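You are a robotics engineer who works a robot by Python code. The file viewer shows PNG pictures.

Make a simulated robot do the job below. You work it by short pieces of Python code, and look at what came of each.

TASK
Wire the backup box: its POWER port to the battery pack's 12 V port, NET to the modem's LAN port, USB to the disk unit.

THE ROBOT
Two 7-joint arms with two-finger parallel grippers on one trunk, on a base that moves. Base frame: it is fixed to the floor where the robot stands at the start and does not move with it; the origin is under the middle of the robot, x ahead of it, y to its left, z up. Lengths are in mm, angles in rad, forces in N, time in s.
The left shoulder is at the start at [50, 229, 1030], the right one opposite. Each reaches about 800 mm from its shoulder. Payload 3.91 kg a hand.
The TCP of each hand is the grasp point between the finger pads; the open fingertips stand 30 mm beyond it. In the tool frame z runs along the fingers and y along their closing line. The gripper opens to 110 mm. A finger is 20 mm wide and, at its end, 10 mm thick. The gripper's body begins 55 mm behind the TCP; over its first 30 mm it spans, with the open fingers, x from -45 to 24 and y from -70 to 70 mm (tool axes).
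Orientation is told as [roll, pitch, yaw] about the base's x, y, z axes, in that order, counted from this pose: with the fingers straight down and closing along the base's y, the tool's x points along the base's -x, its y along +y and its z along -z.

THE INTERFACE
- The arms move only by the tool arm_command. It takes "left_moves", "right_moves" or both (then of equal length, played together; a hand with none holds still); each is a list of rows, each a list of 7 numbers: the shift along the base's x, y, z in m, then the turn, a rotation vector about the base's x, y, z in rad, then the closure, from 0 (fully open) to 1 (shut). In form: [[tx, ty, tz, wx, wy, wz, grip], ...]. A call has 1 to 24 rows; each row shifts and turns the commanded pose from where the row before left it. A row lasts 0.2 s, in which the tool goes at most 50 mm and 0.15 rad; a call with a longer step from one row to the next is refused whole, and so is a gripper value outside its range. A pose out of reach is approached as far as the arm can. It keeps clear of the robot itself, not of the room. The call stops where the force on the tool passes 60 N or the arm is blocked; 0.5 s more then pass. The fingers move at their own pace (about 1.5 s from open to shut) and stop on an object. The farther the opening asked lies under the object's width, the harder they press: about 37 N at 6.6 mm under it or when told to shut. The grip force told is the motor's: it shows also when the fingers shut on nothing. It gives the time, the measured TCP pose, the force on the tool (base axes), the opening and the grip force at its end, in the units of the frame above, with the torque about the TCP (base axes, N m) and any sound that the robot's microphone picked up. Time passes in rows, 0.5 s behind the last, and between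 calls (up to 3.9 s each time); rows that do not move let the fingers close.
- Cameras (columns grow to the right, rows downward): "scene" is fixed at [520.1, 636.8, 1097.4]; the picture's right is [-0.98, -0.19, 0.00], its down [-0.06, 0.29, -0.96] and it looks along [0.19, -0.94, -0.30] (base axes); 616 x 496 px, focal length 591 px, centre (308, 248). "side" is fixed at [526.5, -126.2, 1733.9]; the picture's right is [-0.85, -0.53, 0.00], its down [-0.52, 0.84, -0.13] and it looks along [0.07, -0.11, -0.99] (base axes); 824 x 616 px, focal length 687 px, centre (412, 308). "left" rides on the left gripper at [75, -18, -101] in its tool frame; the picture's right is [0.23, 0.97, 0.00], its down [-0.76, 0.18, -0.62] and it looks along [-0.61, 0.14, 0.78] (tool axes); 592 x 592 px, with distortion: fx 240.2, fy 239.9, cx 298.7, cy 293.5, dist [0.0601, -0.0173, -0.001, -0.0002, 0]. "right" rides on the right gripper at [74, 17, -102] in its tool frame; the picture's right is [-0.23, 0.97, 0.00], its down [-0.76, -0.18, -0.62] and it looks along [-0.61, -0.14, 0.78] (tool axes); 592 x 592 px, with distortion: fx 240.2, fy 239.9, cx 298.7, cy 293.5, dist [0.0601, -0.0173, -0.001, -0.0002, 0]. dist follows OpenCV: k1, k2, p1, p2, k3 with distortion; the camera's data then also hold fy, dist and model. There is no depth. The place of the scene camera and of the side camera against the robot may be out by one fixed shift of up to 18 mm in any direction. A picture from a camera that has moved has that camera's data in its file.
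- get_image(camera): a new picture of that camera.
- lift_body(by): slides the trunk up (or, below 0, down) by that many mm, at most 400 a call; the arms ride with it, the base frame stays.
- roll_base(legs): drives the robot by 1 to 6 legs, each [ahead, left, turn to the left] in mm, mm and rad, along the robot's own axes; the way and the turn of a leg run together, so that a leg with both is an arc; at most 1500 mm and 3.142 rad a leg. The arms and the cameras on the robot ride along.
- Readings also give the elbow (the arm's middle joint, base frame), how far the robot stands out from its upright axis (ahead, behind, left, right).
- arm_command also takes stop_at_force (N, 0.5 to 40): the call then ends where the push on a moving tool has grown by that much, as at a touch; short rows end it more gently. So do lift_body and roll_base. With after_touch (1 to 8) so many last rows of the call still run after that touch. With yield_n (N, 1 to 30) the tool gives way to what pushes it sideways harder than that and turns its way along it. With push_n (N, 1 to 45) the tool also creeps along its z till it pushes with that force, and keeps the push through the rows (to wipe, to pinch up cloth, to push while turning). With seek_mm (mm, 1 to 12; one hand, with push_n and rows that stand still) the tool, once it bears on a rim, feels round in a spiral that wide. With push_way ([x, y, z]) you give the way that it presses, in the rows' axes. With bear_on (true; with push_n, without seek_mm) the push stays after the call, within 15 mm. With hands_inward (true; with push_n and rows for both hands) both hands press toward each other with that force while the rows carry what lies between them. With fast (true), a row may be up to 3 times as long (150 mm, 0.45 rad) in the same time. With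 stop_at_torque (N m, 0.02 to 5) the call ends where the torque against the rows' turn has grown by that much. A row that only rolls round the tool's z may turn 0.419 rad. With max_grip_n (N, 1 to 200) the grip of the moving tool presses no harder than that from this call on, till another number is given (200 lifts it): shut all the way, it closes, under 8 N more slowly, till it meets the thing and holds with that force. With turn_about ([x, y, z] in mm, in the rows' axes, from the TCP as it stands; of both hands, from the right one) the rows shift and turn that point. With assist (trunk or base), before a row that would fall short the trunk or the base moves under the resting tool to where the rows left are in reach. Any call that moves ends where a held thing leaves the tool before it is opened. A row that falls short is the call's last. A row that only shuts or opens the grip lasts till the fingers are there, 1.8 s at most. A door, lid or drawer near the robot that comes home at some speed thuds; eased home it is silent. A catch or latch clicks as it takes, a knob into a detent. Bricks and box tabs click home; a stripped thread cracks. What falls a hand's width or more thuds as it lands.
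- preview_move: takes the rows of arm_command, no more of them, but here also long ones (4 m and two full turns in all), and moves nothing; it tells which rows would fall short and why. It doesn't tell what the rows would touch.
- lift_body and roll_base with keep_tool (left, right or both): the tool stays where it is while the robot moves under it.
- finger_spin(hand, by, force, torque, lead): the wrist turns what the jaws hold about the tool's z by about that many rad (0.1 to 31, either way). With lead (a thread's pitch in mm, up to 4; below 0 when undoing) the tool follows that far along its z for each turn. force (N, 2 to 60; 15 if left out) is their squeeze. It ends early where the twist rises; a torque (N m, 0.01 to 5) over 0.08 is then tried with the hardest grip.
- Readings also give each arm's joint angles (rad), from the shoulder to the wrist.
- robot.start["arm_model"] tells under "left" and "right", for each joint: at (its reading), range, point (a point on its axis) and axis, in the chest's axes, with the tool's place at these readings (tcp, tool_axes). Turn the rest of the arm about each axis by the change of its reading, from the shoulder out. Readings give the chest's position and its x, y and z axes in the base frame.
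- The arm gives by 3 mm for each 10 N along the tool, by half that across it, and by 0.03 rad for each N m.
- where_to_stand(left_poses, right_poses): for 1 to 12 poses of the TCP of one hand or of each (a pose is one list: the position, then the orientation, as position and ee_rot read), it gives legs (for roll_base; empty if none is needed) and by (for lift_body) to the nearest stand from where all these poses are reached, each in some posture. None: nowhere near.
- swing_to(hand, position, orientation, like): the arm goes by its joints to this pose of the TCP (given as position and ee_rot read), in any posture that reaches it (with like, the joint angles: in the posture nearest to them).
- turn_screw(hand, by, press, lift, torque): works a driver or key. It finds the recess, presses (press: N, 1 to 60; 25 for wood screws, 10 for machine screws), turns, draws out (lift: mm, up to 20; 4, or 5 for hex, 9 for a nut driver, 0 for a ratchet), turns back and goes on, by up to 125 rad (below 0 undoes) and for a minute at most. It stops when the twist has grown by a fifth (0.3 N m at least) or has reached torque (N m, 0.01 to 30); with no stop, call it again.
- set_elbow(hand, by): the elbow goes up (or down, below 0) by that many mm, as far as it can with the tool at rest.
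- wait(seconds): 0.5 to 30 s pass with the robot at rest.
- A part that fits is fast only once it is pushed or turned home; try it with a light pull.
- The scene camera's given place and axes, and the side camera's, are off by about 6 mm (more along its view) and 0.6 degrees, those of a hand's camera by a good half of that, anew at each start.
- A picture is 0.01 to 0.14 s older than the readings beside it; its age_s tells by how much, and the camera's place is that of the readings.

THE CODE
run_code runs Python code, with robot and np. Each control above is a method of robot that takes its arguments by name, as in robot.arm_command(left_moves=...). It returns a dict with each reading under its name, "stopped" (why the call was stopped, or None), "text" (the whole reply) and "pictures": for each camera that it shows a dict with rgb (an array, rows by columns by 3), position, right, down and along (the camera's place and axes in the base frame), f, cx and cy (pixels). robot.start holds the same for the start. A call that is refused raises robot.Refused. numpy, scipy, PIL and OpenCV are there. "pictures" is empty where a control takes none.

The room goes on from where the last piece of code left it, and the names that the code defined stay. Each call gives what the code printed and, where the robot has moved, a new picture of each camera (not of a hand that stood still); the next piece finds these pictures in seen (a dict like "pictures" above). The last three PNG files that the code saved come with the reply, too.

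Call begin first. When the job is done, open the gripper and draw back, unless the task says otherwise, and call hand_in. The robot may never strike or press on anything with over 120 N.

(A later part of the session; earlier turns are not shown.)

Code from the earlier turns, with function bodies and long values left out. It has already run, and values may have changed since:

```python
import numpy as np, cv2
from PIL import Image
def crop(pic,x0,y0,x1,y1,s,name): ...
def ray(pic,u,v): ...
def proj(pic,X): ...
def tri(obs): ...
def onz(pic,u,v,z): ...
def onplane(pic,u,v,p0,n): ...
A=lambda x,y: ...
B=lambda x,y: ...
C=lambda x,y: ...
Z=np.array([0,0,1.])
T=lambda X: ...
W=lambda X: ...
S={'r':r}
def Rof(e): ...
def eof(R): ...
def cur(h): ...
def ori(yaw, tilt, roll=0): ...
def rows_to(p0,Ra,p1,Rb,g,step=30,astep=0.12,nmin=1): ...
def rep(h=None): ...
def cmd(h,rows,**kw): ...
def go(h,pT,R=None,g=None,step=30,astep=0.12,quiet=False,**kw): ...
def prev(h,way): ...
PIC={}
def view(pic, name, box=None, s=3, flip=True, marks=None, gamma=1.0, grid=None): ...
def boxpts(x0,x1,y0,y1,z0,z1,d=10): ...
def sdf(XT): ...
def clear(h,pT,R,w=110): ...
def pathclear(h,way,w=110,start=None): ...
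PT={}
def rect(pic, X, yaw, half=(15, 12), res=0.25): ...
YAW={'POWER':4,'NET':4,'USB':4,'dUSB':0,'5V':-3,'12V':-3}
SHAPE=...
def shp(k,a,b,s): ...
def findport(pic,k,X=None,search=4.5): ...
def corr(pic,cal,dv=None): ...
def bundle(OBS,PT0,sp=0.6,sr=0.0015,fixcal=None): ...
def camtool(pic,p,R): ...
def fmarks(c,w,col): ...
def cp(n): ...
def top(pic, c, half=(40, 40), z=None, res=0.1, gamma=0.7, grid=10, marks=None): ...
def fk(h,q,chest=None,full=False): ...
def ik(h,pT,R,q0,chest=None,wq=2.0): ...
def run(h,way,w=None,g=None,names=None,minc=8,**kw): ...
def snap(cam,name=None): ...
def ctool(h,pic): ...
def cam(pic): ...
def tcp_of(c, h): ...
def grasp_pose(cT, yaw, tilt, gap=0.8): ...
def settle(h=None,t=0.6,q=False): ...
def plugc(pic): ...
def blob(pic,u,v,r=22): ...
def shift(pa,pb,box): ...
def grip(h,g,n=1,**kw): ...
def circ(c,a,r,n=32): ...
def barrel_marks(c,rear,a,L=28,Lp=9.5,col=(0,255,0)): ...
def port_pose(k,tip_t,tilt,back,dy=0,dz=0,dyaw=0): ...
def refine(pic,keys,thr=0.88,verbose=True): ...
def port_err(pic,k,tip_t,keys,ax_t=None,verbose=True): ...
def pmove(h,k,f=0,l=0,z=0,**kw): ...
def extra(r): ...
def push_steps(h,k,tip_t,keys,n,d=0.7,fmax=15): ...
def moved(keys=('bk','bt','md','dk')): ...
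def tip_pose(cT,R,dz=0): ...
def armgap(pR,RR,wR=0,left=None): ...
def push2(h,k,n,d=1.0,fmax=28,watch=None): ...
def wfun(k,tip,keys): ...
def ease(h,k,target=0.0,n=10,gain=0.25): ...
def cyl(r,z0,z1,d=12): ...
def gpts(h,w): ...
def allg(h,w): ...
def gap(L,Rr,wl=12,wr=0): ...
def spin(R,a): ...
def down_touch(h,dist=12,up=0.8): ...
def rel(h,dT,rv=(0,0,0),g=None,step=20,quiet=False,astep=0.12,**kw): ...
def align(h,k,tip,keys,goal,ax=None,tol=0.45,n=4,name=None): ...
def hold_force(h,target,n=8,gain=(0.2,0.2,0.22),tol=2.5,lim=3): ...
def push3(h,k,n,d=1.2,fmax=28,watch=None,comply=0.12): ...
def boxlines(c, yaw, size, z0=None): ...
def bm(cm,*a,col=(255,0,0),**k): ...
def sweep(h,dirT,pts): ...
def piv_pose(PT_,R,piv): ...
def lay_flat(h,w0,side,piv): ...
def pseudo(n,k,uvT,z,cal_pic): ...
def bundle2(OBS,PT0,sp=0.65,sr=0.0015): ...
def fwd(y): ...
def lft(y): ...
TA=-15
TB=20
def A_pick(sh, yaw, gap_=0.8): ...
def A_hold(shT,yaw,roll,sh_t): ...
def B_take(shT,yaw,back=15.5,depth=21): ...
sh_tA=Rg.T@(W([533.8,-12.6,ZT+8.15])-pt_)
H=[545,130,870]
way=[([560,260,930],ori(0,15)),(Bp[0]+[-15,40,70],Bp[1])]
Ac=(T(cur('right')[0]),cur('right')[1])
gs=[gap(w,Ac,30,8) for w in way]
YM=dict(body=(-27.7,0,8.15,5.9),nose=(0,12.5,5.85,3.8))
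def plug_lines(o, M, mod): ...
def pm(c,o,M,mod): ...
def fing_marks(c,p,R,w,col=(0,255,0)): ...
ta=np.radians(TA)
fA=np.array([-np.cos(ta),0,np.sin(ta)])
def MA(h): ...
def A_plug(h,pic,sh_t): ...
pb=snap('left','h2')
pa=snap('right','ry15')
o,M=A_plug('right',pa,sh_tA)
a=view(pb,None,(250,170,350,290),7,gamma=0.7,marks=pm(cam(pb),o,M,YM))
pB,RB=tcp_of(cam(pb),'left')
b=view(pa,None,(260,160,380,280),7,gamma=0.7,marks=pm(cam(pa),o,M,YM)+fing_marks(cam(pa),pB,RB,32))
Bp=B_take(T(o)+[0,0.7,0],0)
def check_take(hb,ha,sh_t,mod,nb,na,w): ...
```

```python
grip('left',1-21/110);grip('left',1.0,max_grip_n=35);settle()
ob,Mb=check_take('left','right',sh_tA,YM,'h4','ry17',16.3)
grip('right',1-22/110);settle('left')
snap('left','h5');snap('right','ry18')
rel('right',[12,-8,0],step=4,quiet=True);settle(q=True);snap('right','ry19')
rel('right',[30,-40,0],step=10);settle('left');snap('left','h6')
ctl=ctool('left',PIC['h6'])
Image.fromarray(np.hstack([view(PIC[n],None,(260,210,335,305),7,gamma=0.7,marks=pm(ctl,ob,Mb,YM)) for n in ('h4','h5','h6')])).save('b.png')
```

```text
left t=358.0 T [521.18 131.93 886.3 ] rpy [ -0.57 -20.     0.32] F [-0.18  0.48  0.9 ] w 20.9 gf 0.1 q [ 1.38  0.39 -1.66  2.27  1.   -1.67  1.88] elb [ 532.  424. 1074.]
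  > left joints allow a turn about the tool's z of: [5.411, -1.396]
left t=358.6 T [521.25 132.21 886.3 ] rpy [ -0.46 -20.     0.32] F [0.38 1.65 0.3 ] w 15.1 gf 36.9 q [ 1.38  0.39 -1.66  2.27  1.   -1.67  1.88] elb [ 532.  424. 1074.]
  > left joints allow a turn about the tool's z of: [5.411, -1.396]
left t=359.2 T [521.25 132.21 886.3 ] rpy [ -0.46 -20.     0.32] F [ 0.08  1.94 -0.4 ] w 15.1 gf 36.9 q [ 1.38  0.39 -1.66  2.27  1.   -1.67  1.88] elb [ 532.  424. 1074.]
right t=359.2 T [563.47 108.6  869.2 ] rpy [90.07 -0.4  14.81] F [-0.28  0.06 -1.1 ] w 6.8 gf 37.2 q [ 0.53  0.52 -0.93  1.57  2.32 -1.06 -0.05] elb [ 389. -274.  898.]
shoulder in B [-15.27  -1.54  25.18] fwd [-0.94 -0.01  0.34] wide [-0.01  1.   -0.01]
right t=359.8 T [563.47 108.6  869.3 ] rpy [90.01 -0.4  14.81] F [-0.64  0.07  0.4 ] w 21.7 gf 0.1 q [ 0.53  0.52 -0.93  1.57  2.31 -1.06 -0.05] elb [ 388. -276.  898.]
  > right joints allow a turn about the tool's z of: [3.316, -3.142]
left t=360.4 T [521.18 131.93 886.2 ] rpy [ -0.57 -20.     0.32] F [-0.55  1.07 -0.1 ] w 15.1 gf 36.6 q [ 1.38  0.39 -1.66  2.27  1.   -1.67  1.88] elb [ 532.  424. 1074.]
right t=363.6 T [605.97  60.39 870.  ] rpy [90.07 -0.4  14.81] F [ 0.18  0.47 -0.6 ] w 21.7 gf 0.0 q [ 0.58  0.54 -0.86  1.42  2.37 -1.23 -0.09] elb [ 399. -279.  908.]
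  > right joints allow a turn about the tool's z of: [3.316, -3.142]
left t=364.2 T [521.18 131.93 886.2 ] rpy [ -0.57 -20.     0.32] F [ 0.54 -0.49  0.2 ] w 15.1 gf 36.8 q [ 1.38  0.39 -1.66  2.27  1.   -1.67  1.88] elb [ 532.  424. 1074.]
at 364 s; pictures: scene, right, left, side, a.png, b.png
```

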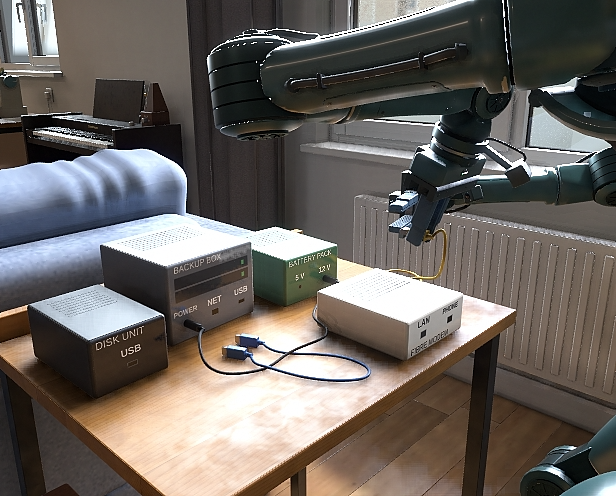

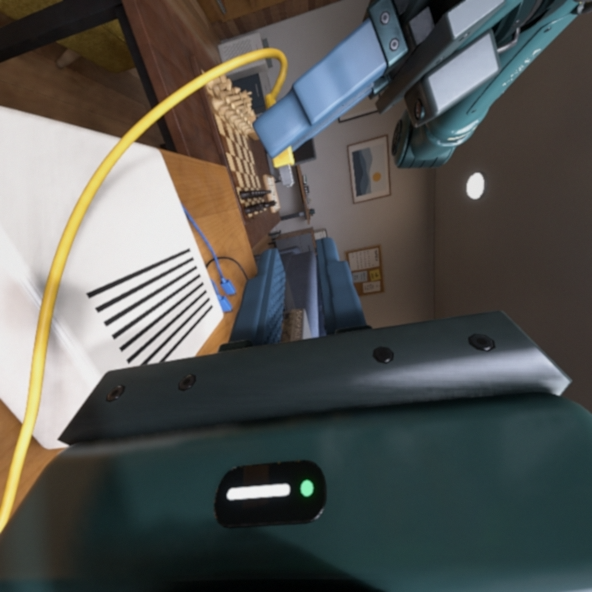

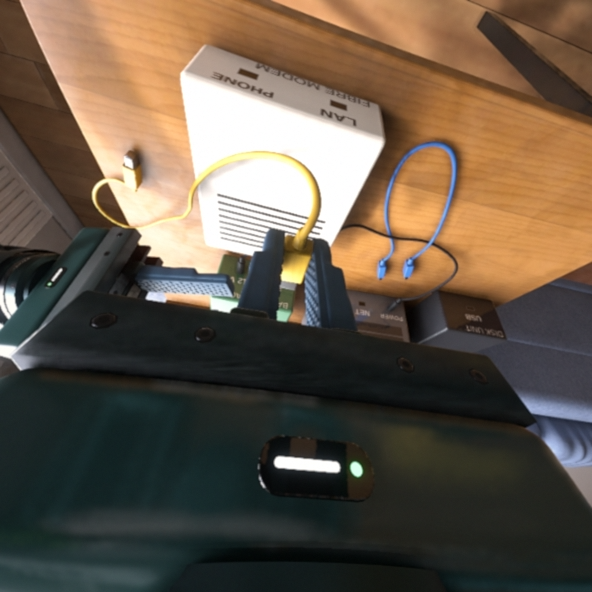

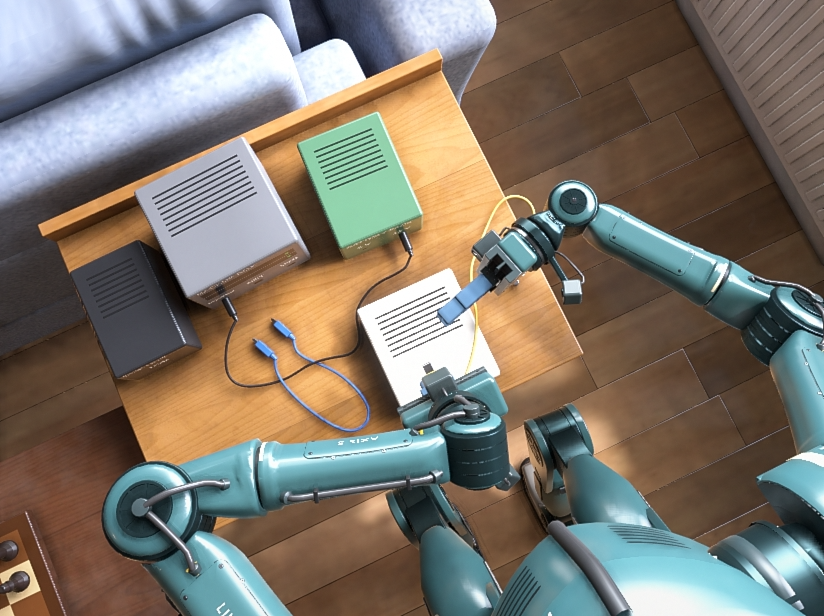

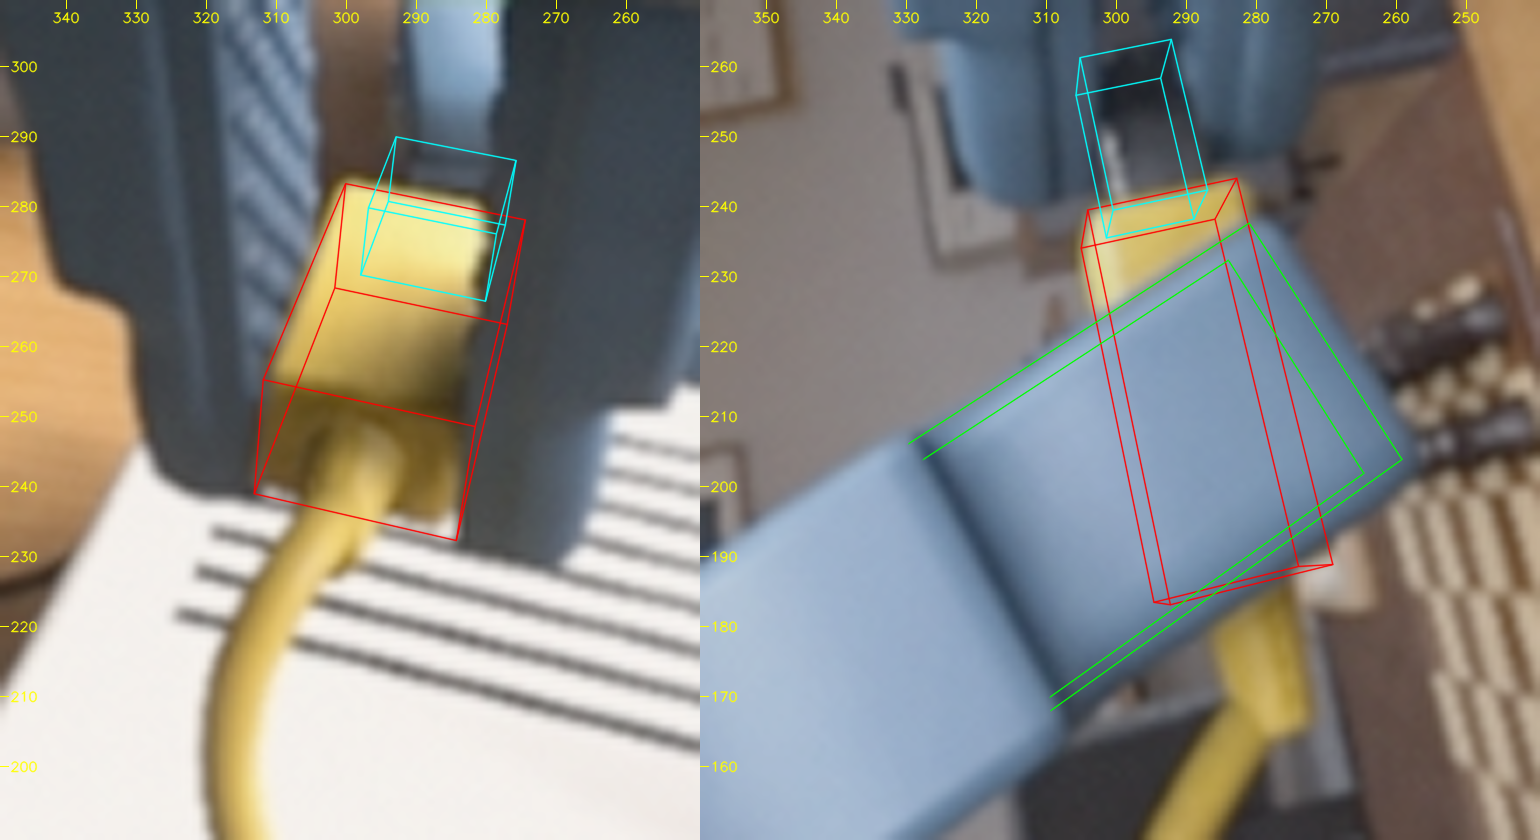

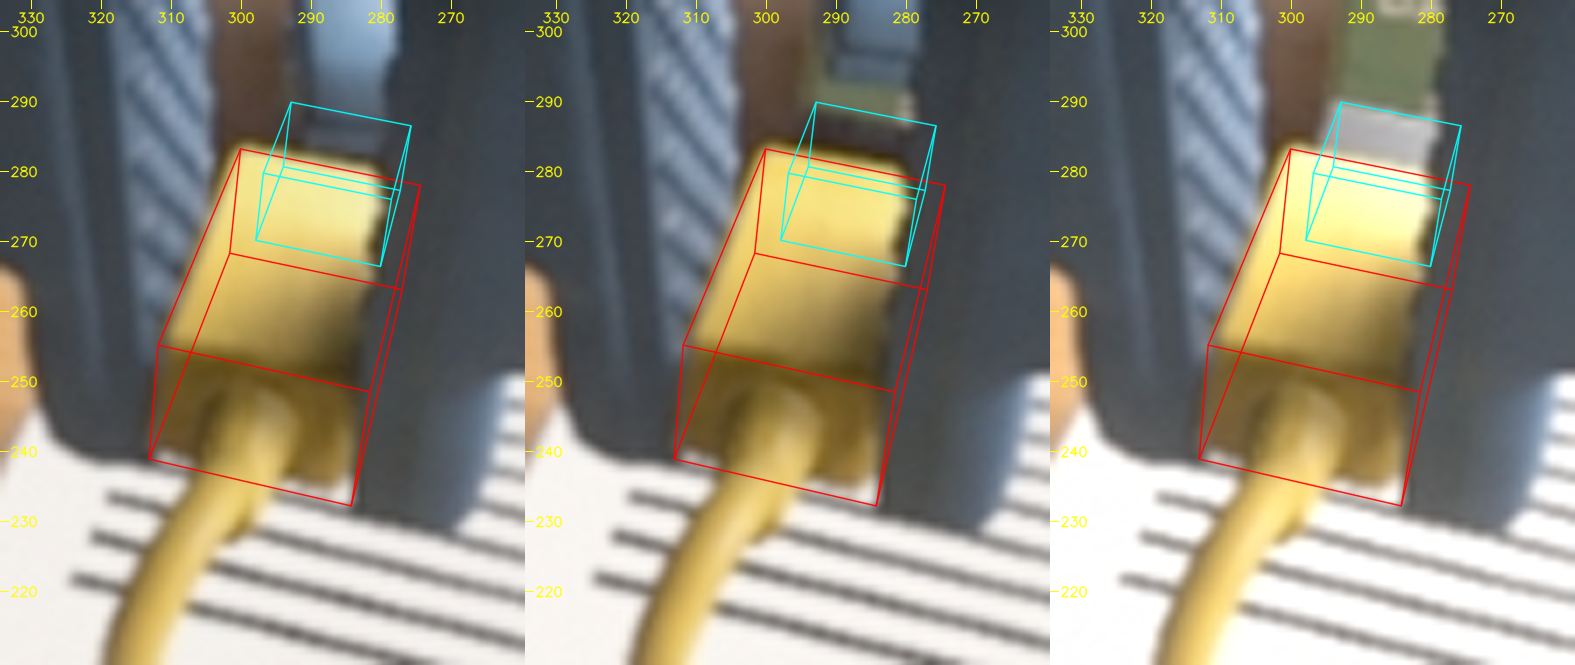

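```python
ob=np.array([-15.5,-0.8,25.0]);tb=np.radians(TB)
fB=np.array([-np.cos(tb),0,np.sin(tb)]);MB=np.stack([fB,[0,1,0],np.cross(fB,[0,1,0])],1)
YM=dict(body=(-27.7,0,7.6,5.7),nose=(0,12.5,5.85,3.6))
tipY=ob+fB*12.5
run('right',[([640,20,900],ori(0,-5,60)),([660,20,920],ori(10,10,20))],g=1-10/110)
S['r']=robot.roll_base(legs=[[-50,0,0]]);rep()
pp,pR=port_pose('LAN',tipY,TB,25);print(pp)
run('left',[([440,145,850],pR),(pp+[-5,0,30],pR),(pp,pR)],step=10,astep=0.08);settle(q=True)
p=snap('left','l1');e,q=port_err(p,'LAN',tipY,['LAN','PHONE'],fB)
view(p,'a.png',(180,200,350,330),7,gamma=0.9,marks=pm(ctl,ob,MB,YM)+[(proj(q,PT['LAN']),(0,255,0))]);
```

```text
[640  20 900] (42.1, 'body', 'md') end [(99.0, 'body', 'table'), (99.0, 'cam', 'table')]
[660  20 920] (99.0, 'body', 'table') end [(99.0, 'body', 'table'), (121.4, 'fing', 'md')]
every row is in reach
right t=367.5 T [658.83  19.02 919.3 ] rpy [20.11 -9.51  6.68] F [-0.34  0.73  0.2 ] w 9.6 gf 0.1 q [ 1.27  0.65 -1.31  1.81  1.42 -1.32  0.96] elb [ 488. -306. 1060.]
  > right joints allow a turn about the tool's z of: [2.094, -3.84]
left t=368.6 T [471.01 132.77 887.5 ] rpy [ -0.57 -20.     0.43] F [ 0.53  0.1  -0.9 ] w 15.1 gf 36.8 q [ 1.38  0.39 -1.66  2.27  0.99 -1.67  1.88] elb [ 483.  425. 1072.]
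right t=368.6 T [611.82  20.65 919.9 ] rpy [20.23 -9.22  6.68] F [ 0.12  1.13 -0.7 ] w 9.6 gf 0.1 q [ 1.27  0.65 -1.31  1.8   1.42 -1.32  0.95] elb [ 439. -307. 1062.]
[443.41 149.8  748.8 ]
[440 145 850] (74.7, 'fing', 'md') end [(74.7, 'fing', 'md'), (99.0, 'body', 'table')]
[438.41 149.8  778.8 ] (45.7, 'fing', 'md') end [(45.9, 'fing', 'md'), (96.2, 'body', 'md')]
[443.41 149.8  748.8 ] (40.9, 'fing', 'md') end [(40.9, 'fing', 'md'), (71.7, 'body', 'md')]
every row is in reach
left t=373.4 T [445.23 148.74 748.7 ] rpy [ -0.17 -20.23  -1.  ] F [-0.35 -0.57  0.3 ] w 15.1 gf 37.1 q [ 1.13  0.41 -1.96  2.14  0.57 -1.47  1.92] elb [ 455.  432. 1002.]
  > left joints allow a turn about the tool's z of: [5.585, -2.094]
   LAN ncc 0.66 off [-0.39 -0.08]
   PHONE ncc 0.87 off [1.84 0.02]
   pose shift [0. 0. 0.] [0. 0. 0.] res []
tip rel port (fwd,left,up): [-23.58  -0.56   0.36] axis yaw 0.01 pitch 0.24
at 374 s; pictures: scene, right, left, side, a.png
```

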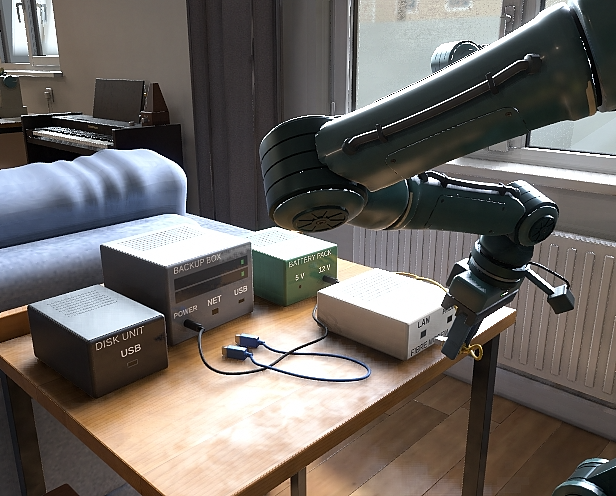

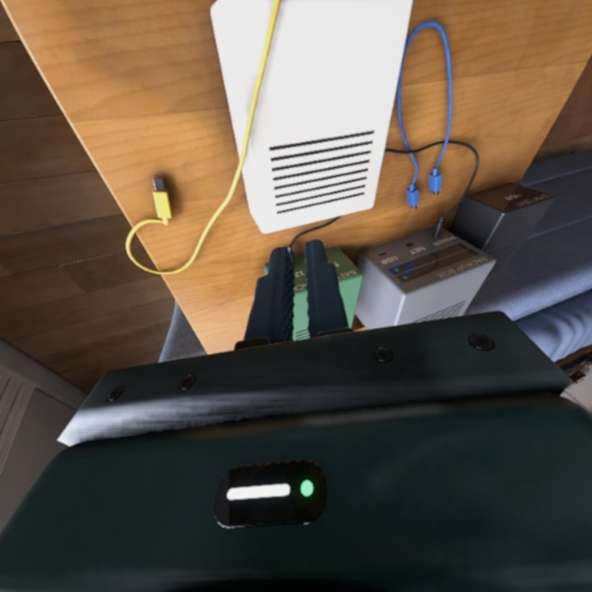

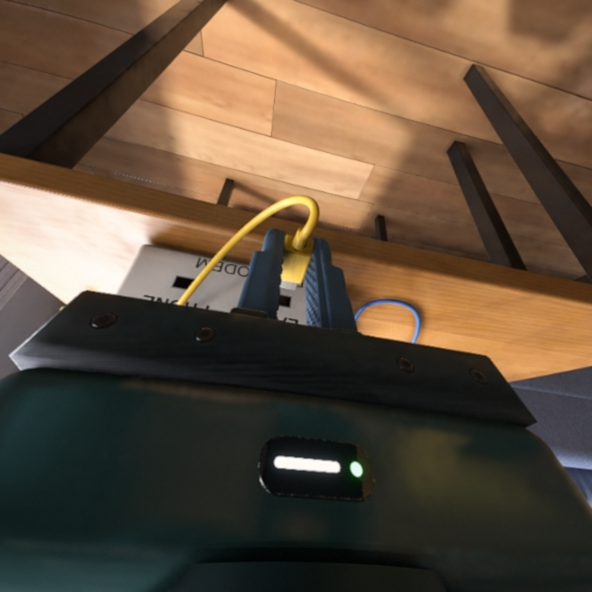

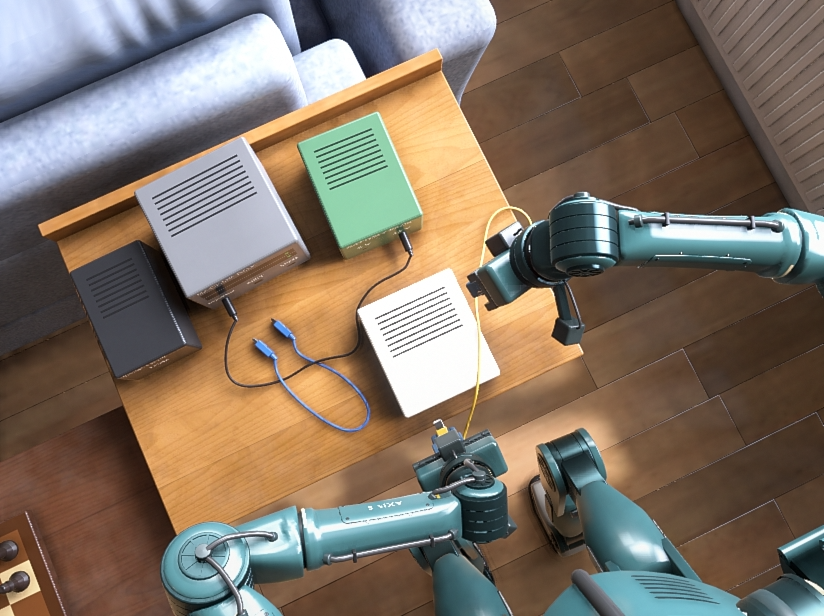

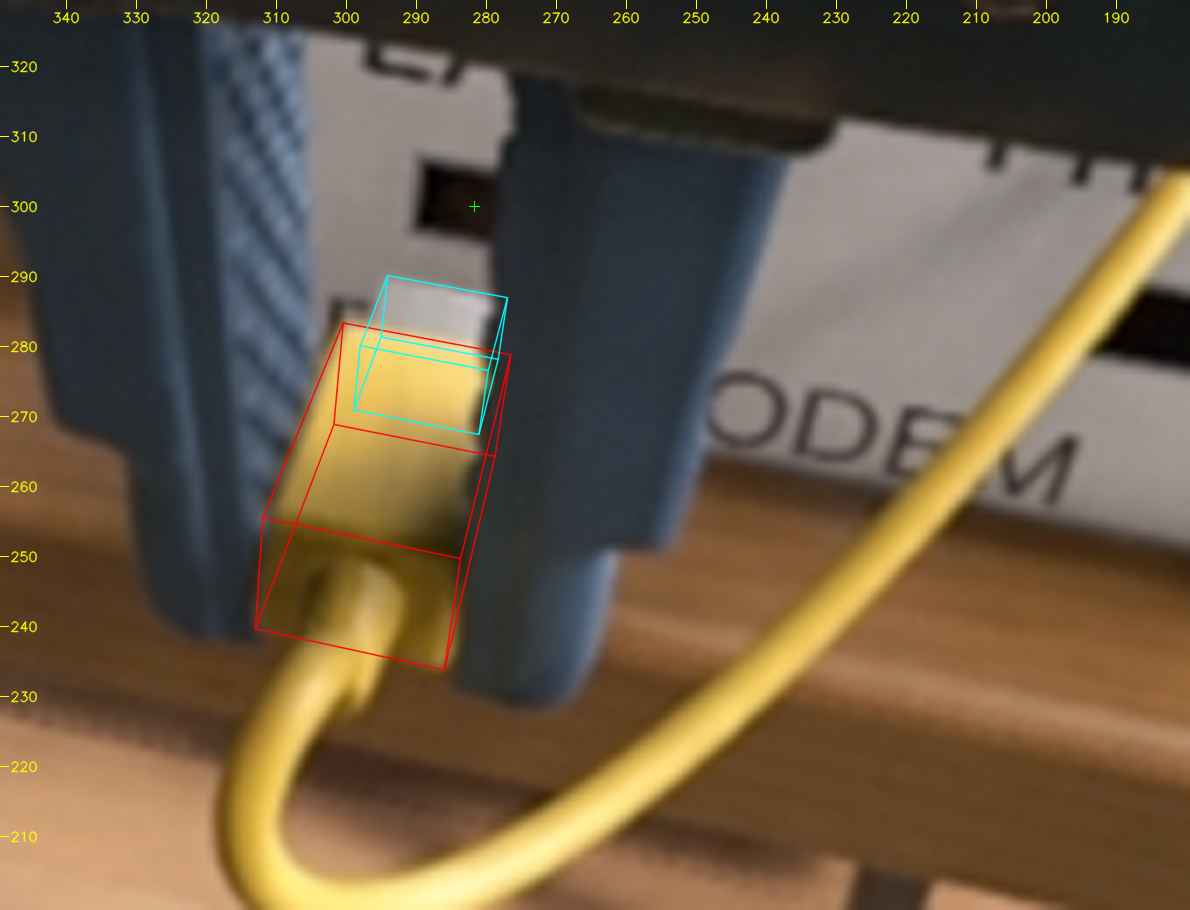

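```python
Rh=ori(60,10);ph=tip_pose([605,135,765],Rh,2)
Lp=port_pose('LAN',tipY,TB,-13)
way=[(ph+[10,-30,70],Rh),(ph+[0,0,18],Rh)]
gs=[gap(Lp,w,16,0) for w in way]+[gap(Lp,(ph,Rh),16,0)];print(gs)
if min(gs)>20 and run('right',way,w=0,g=1.0):
    rel('right',[0,0,-30],step=2,stop_at_force=3)
    r=cmd('right',[[0,0,0,0,0,0,1.0]]*10,push_n=30,push_way=[0,0,-1],bear_on=True);rep()
```

```text
[65.2, 31.1, 25.3]
[612.4  100.49 866.54] (70.3, 'fing', 'md') end [(70.3, 'fing', 'md'), (134.8, 'fing', 'table')]
[602.4  130.49 814.54] (18.3, 'fing', 'md') end [(18.3, 'fing', 'md'), (82.8, 'fing', 'table')]
every row is in reach
right t=376.7 T [603.11 128.76 814.3 ] rpy [ -0.06 -10.08  59.79] F [-0.16  0.25 -0.2 ] w 0.3 gf 28.9 q [ 1.26  0.21 -1.57  1.49  1.23 -1.31  0.25] elb [ 482. -177. 1034.]
  > right joints allow a turn about the tool's z of: [3.491, -3.316]
right t=379.7 T [603.41 126.59 793.8 ] rpy [ -0.06 -10.08  59.79] F [-0.69  0.16 -0.3 ] w 0.3 gf 28.7 q [ 1.22  0.21 -1.59  1.46  1.2  -1.28  0.23] elb [ 479. -179. 1024.]
STOPPED: stopped in row 12 (right hand): the force on the tool changed by as much as was asked; the commanded pose now lies on the row's line, as far along as the tool got
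  > right joints allow a turn about the tool's z of: [3.316, -3.316]
  > stopped in row 12 (right hand): the force on the tool changed by as much as was asked; the commanded pose now lies on the row's line, as far along as the tool got
left t=381.9 T [444.15 149.71 750.3 ] rpy [ -0.17 -20.34  -0.95] F [ 0.38 -0.23  1.3 ] w 15.1 gf 36.8 q [ 1.14  0.41 -1.95  2.15  0.58 -1.48  1.92] elb [ 452.  431. 1000.]
right t=381.9 T [603.21 126.71 793.7 ] rpy [-0.23 -9.91 59.79] F [-3.13 -6.32 28.8 ] w 0.3 gf 28.8 q [ 1.22  0.21 -1.59  1.45  1.19 -1.28  0.23] elb [ 478. -177. 1021.]
  > right joints allow a turn about the tool's z of: [3.316, -3.316]
at 382 s; pictures: scene, right, side
```

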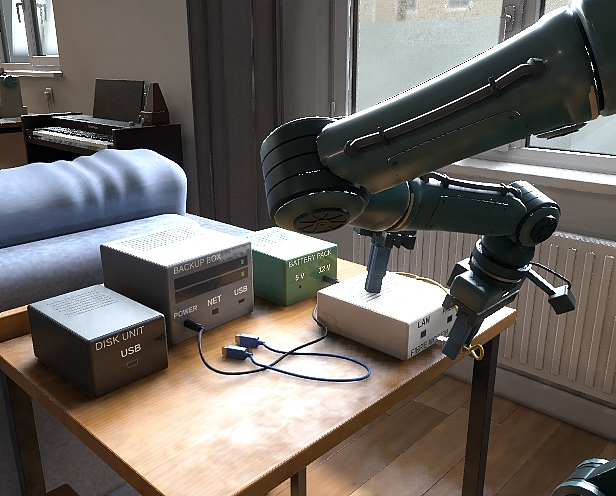

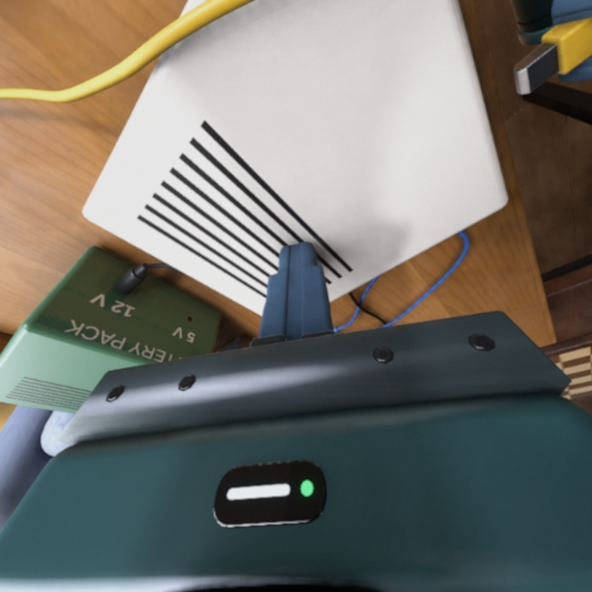

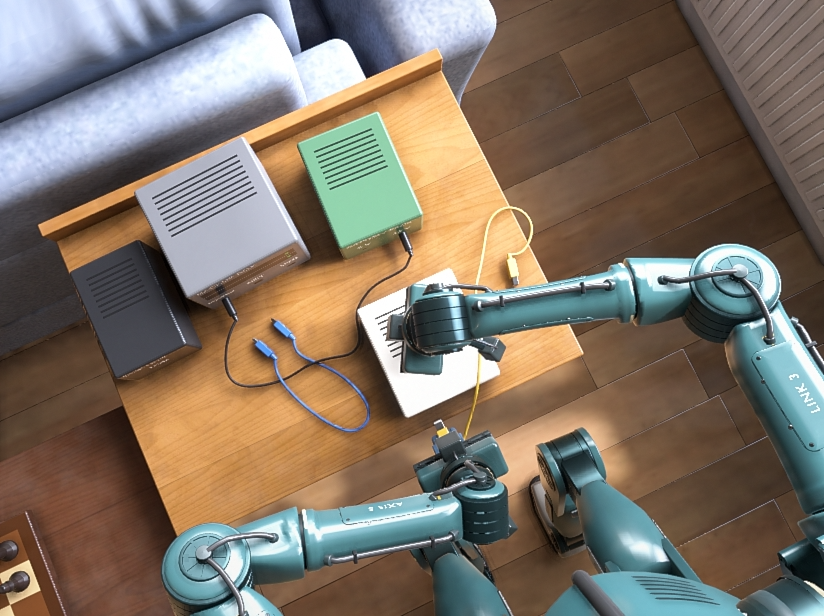

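```python
def hand_mask(pic,o_t,M_t,mod):
    h=pic['hand'];ct_=ctool(h,pic);w=pic['w'];m=np.zeros(pic['rgb'].shape[:2],np.uint8)
    def fill(P3):
        cv2.fillConvexPoly(m,cv2.convexHull(np.round(proj(ct_,P3)).astype(np.int32)),1)
    for s in (1,-1):
        fill(boxpts(-10.5,10.5,s*w/2,s*(w/2+10),0,30,50));fill(boxpts(-12,12,s*w/2,s*(w/2+16),-55,8,50))
    if o_t is not None:
        for key in ('body','nose'):
            x0,x1,hy,hz=mod[key];fill(boxpts(x0,x1,-hy,hy,-hz,hz,50)@M_t.T+o_t)
    g=pic['rgb'].astype(int);m|=((g[...,0]-g[...,2]>55)&(g[...,1]-g[...,2]>45)&(g[...,1]>0.72*g[...,0])).astype(np.uint8)
    return cv2.dilate(m,np.ones((5,5),np.uint8))
HM={}
_findport=findport
def findport(pic,k,X=None,search=4.5):
    if 'mask' not in pic: return _findport(pic,k,X,search)
    X=PT[k] if X is None else X
    im,aa,bb,rt=rect(pic,X,YAW[k],(14,10),0.4);g=im.astype(float)[...,1]
    mp=dict(pic);mp['rgb']=np.dstack([pic['mask']*255]*3);mk=rect(mp,X,YAW[k],(14,10),0.4)[0][...,0]<60
    sh=SHAPE[k];best=None
    def score(a,b):
        sel=mk&(np.abs(aa-a)<sh[1]+3)&(np.abs(bb-b)<sh[-1]+3)
        if sel.sum()<120: return -1
        t=-shp(k,aa[sel]-a,bb[sel]-b,0.45)
        if t.std()<0.15: return -1
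        return np.corrcoef(t,g[sel])[0,1]
    gs=np.arange(-search,search+.01,0.5);sc=np.array([[score(a,b) for a in gs] for b in gs]);i,j=np.unravel_index(np.argmax(sc),sc.shape)
    a0,b0=gs[j],gs[i];g2=np.arange(-.5,.51,0.1);sc=np.array([[score(a0+a,b0+b) for a in g2] for b in g2]);i,j=np.unravel_index(np.argmax(sc),sc.shape)
    a,b=a0+g2[j],b0+g2[i]
    return proj(pic,X+a*rt-b*Z),float(sc[i,j]),(a,b)
_snap=snap
INH={}
def snap(cam_,name=None):
    p=_snap(cam_,name)
    if cam_ in INH: p['mask']=hand_mask(p,*INH[cam_])
    return p
INH['left']=(ob,MB,YM)
p,e,q=align('left','LAN',tipY,['LAN','PHONE'],[-16,0,0],fB,n=2)
p,e,q=align('left','LAN',tipY,['LAN','PHONE'],[-6,0,0],fB,n=3)
def port_marks(q,k,col=(0,255,0)):
    sh=SHAPE[k];rt=np.cross(W(fwd(YAW[k])),Z)
    return [(proj(q,np.array([PT[k]+rt*sh[1]*a+Z*sh[-1]*b for a,b in ((1,1),(1,-1),(-1,-1),(-1,1),(1,1))])),col)]
view(p,'a.png',(160,230,330,330),8,gamma=0.9,marks=pm(ctl,ob,MB,YM)+port_marks(q,'LAN')+port_marks(q,'PHONE'));rep()
```

```text
LAN ncc 0.97 off [-0.1 -1.1]
   PHONE ncc 0.97 off [ 0.4 -1.3]
   pose shift [ 0.42  0.09 -1.33] [ 0.06 -0.01  0.  ] res [-0.25 -0.    0.24 -0.08]
tip rel port (fwd,left,up): [-23.73  -0.5    0.19] axis yaw 0.05 pitch 0.34
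tip rel port (fwd,left,up): [-14.8    0.39  -0.93] axis yaw 0.06 pitch 0.33
   LAN ncc 0.99 off [-0.  -0.7]
   PHONE ncc 0.97 off [ 0.8 -0.7]
   pose shift [ 0.88  0.23 -1.16] [ 0.03 -0.    0.03] res [-0.28 -0.08  0.27  0.03]
tip rel port (fwd,left,up): [-14.99   0.36  -0.87] axis yaw 0.06 pitch 0.33
tip rel port (fwd,left,up): [-6.32 -1.04  0.09] axis yaw 0.09 pitch 0.34
tip rel port (fwd,left,up): [-6.12  0.08 -1.04] axis yaw 0.09 pitch 0.34
left t=388.1 T [462.   149.08 747.8 ] rpy [ -0.17 -20.34  -0.95] F [-0.61 -1.09 -0.3 ] w 15.1 gf 36.8 q [ 1.15  0.43 -1.93  2.1   0.61 -1.44  1.87] elb [ 455.  436. 1006.]
right t=388.1 T [603.3  126.76 793.7 ] rpy [-0.23 -9.91 59.9 ] F [-3.28 -6.65 29.1 ] w 0.3 gf 29.0 q [ 1.22  0.21 -1.59  1.45  1.19 -1.28  0.23] elb [ 478. -177. 1021.]
at 388 s; pictures: scene, left, side, a.png
```

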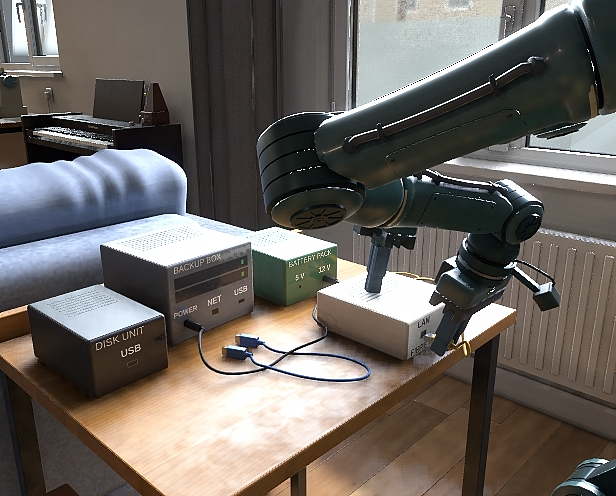

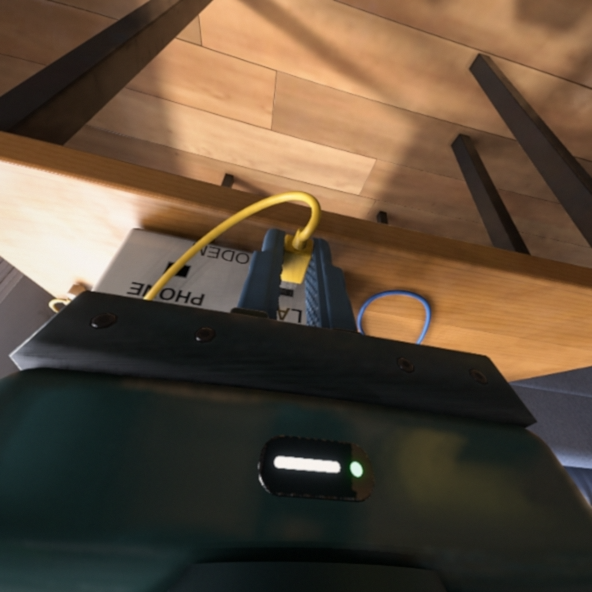

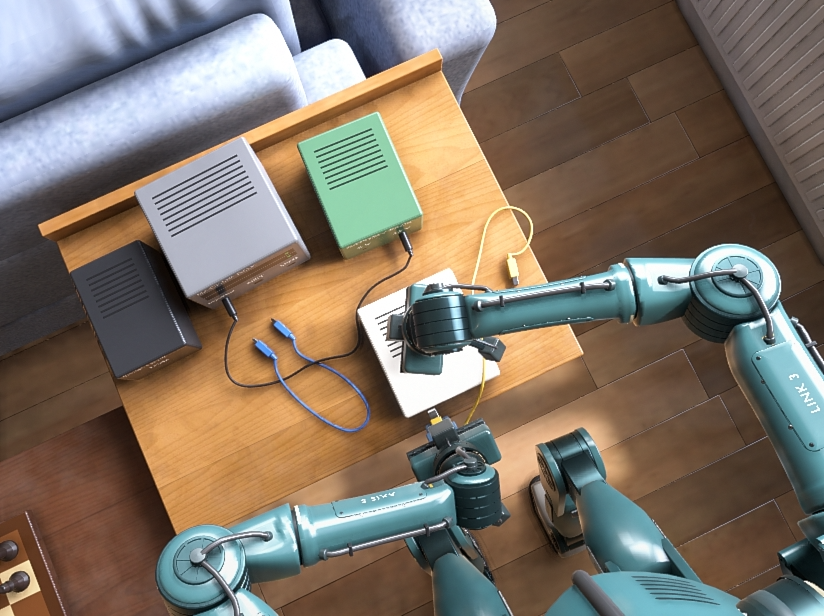

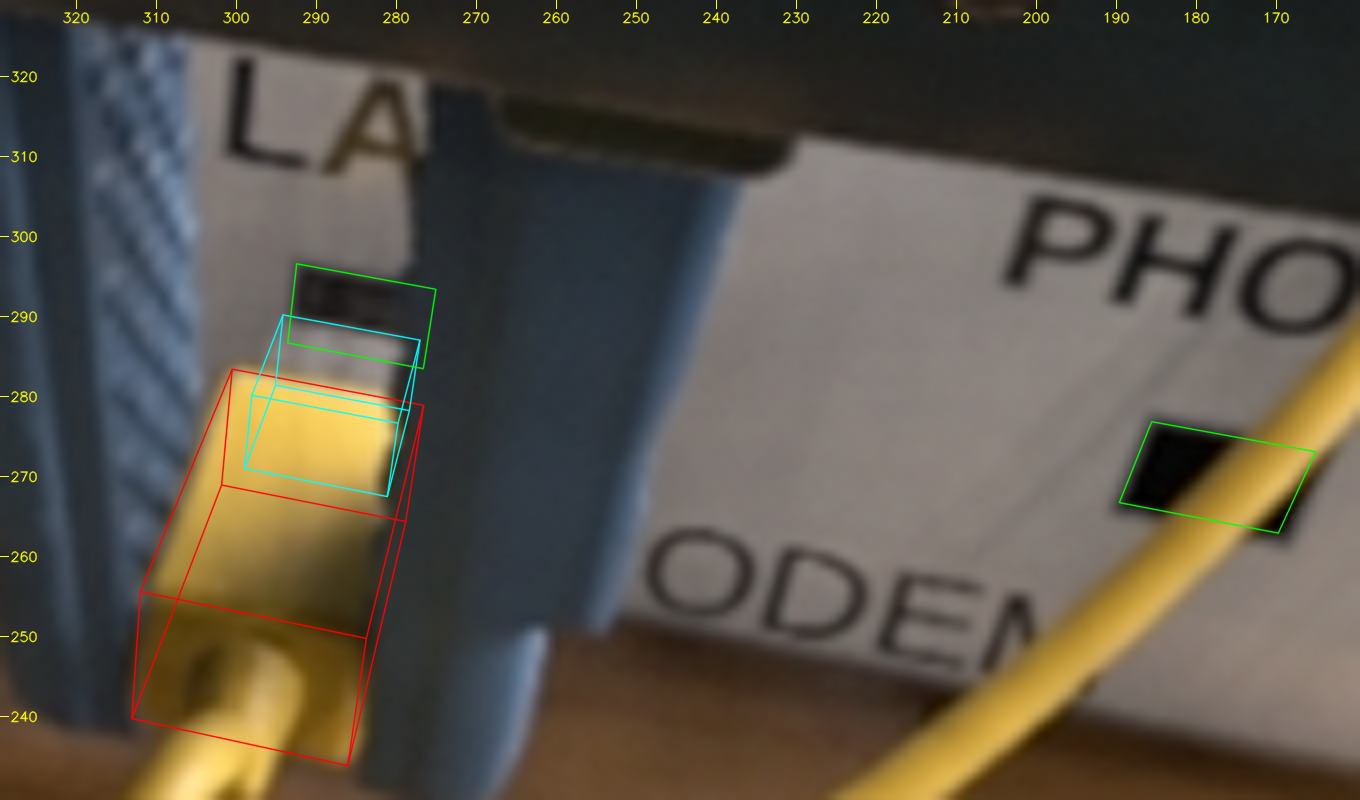

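```python
pmove('left','LAN',2.5,0,1.1,quiet=True)
def werr(k,tip,keys):
    def w(p):
        q=refine(p,keys,verbose=False);pt_,R=tcp_of(q,p['hand']);d=T(pt_+R@tip-PT[k]);return np.array([d@fwd(YAW[k]),d@lft(YAW[k]),d[2]]).round(1)
    return w
p=push3('left','LAN',12,1.0,7,werr('LAN',tipY,['PHONE']))
view(p,'a.png',(160,230,330,330),8,gamma=0.9,marks=pm(ctl,ob,MB,YM));
```

```text
0 F [ 0.   0.1 -0.2] Fo [-2.8 -7.  29.9] along -40.0 [] [-4.   0.3  1.5]
1 F [-0.1  0.  -0.9] Fo [-3.9 -7.5 28.2] along -38.2 [] [-2.8  0.7  1.4]
2 F [ 0.2 -0.2  0.5] Fo [-3.3 -6.6 29.4] along -35.8 [] [-0.  -0.3  1.6]
3 F [-1.  -2.3 -1.3] Fo [-3.1 -6.8 29.7] along -36.2 [] [-0.6  0.   1.9]
4 F [-2.2 -2.7  0. ] Fo [-4.  -6.3 29.1] along -35.5 [] [-0.1 -0.1  1.2]
5 F [-2.7 -2.3  0.8] Fo [-3.3 -6.6 28.3] along -35.2 [] [ 0.2 -0.1  1.4]
6 F [-3.3 -1.5  0. ] Fo [-2.9 -7.3 28.5] along -34.7 [] [ 0.8 -0.1  1.7]
7 F [-4.  -2.4 -0.5] Fo [-3.3 -6.4 29.1] along -33.7 [] [ 1.5 -0.1  1.6]
8 F [-3.9 -1.2  0.3] Fo [-3.8 -6.4 28.2] along -31.9 [] [ 3.5 -0.1  1.8]
9 F [-4.3 -1.8  0.1] Fo [-3.9 -6.8 28.9] along -31.9 [] [ 3.5 -0.1  1.8]
10 F [-5.1 -0.   0.1] Fo [-3.6 -7.7 28.1] along -31.3 [] [ 4.2 -0.2  1.6]
11 F [-6.  -0.7 -1.1] Fo [-2.8 -6.  28.4] along -30.5 [] [ 5.1 -0.5  1.1]
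at 399 s; pictures: scene, left, side, a.png
```

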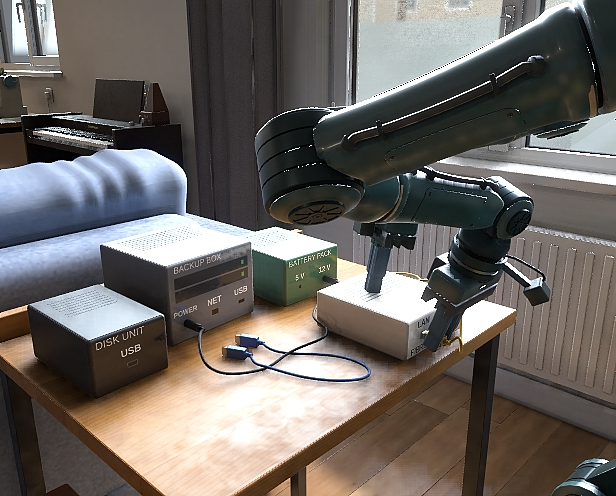

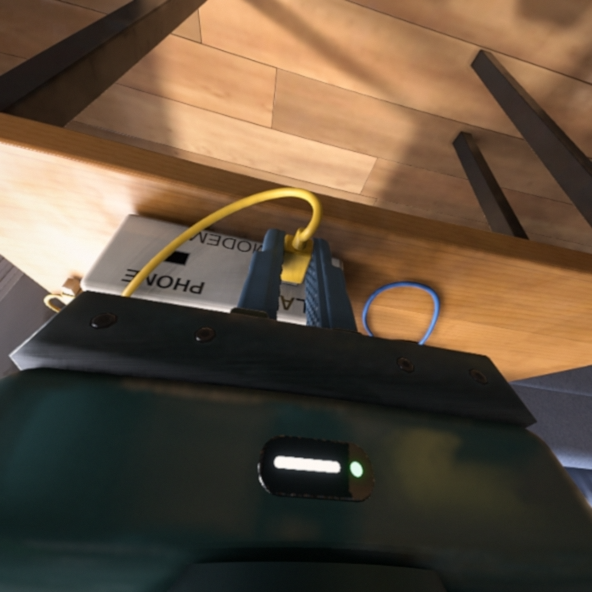

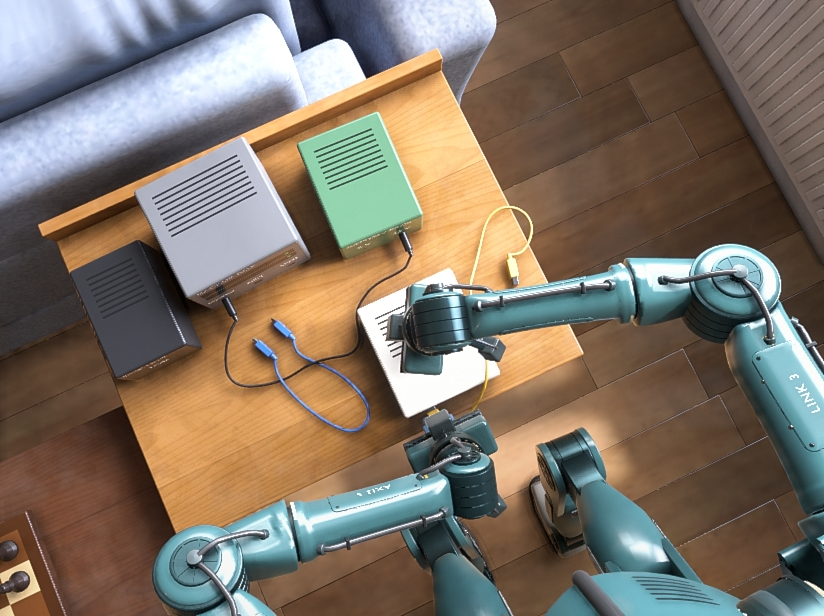

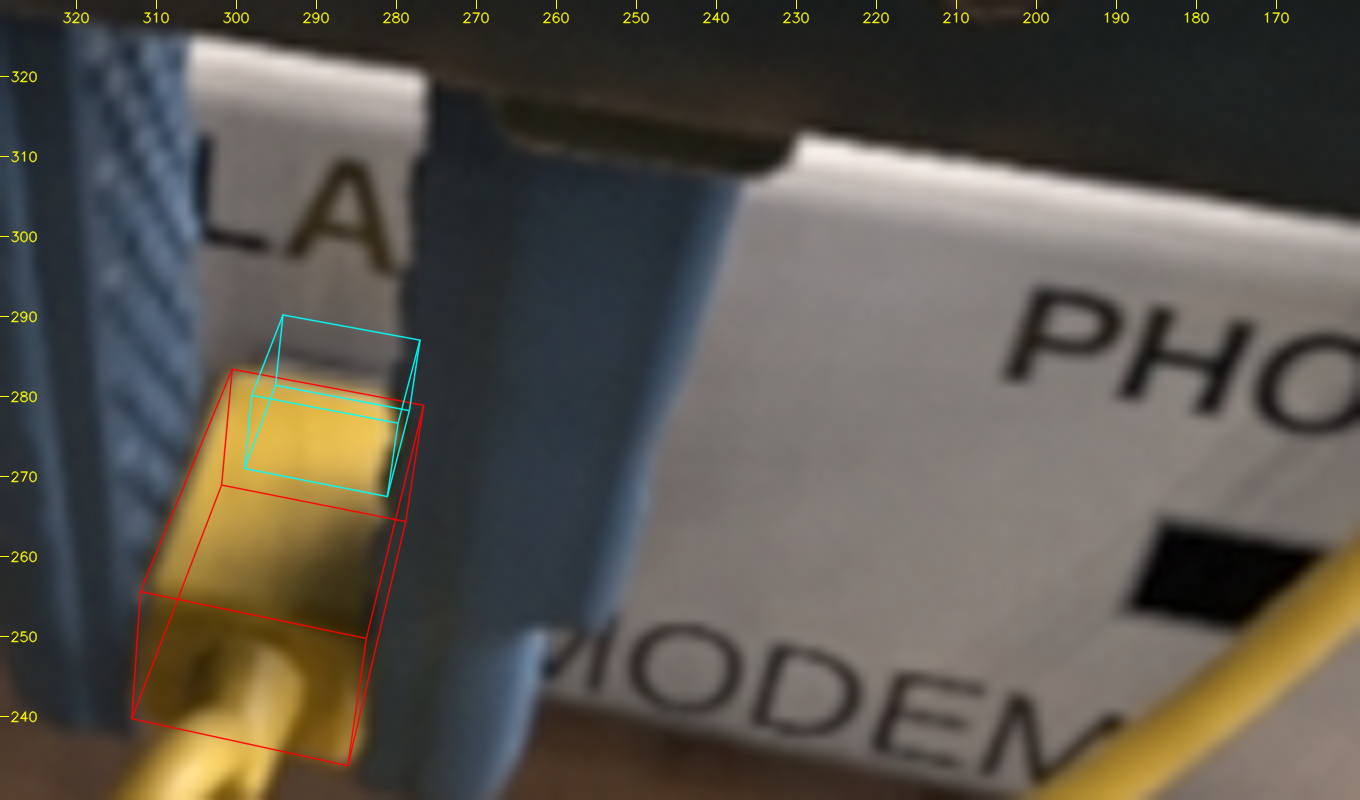

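```python
p=push3('left','LAN',22,1.2,26,werr('LAN',tipY,['PHONE']))
view(p,'a.png',(160,230,330,330),8,gamma=0.9,marks=pm(ctl,ob,MB,YM));
```

```text
0 F [-7.8  0.2  0.1] Fo [-3.  -5.9 29.5] along -30.1 [] [ 5.5 -0.4  1.2]
1 F [-8.7 -1.1  1.1] Fo [-3.1 -6.6 28.1] along -29.7 [] [ 5.5 -0.2  1.6]
2 F [-9.6 -0.8  2.4] Fo [-2.5 -7.5 28.2] along -29.5 [] [ 5.7 -0.2  1.6]
3 F [-13.    0.9   1.9] Fo [-2.8 -7.  30.2] along -28.7 [] [ 7.  -0.5  1. ]
4 F [-11.9  -0.5   2.5] Fo [-3.1 -6.7 29.7] along -28.7 [] [ 7.1 -0.5  1. ]
5 F [-8.9 -0.7 -0.2] Fo [-3.1 -7.  30.5] along -25.8 ['heard: snap'] [ 9.5 -0.1  1.9]
6 F [-9.2  0.1  1.2] Fo [-2.9 -6.4 31. ] along -25.2 [] [10.1 -0.1  1.9]
7 F [-12.3   1.1   3.9] Fo [-2.9 -5.5 30.9] along -24.9 [] [10.3  0.   1.8]
at 407 s; pictures: scene, left, side, a.png
```

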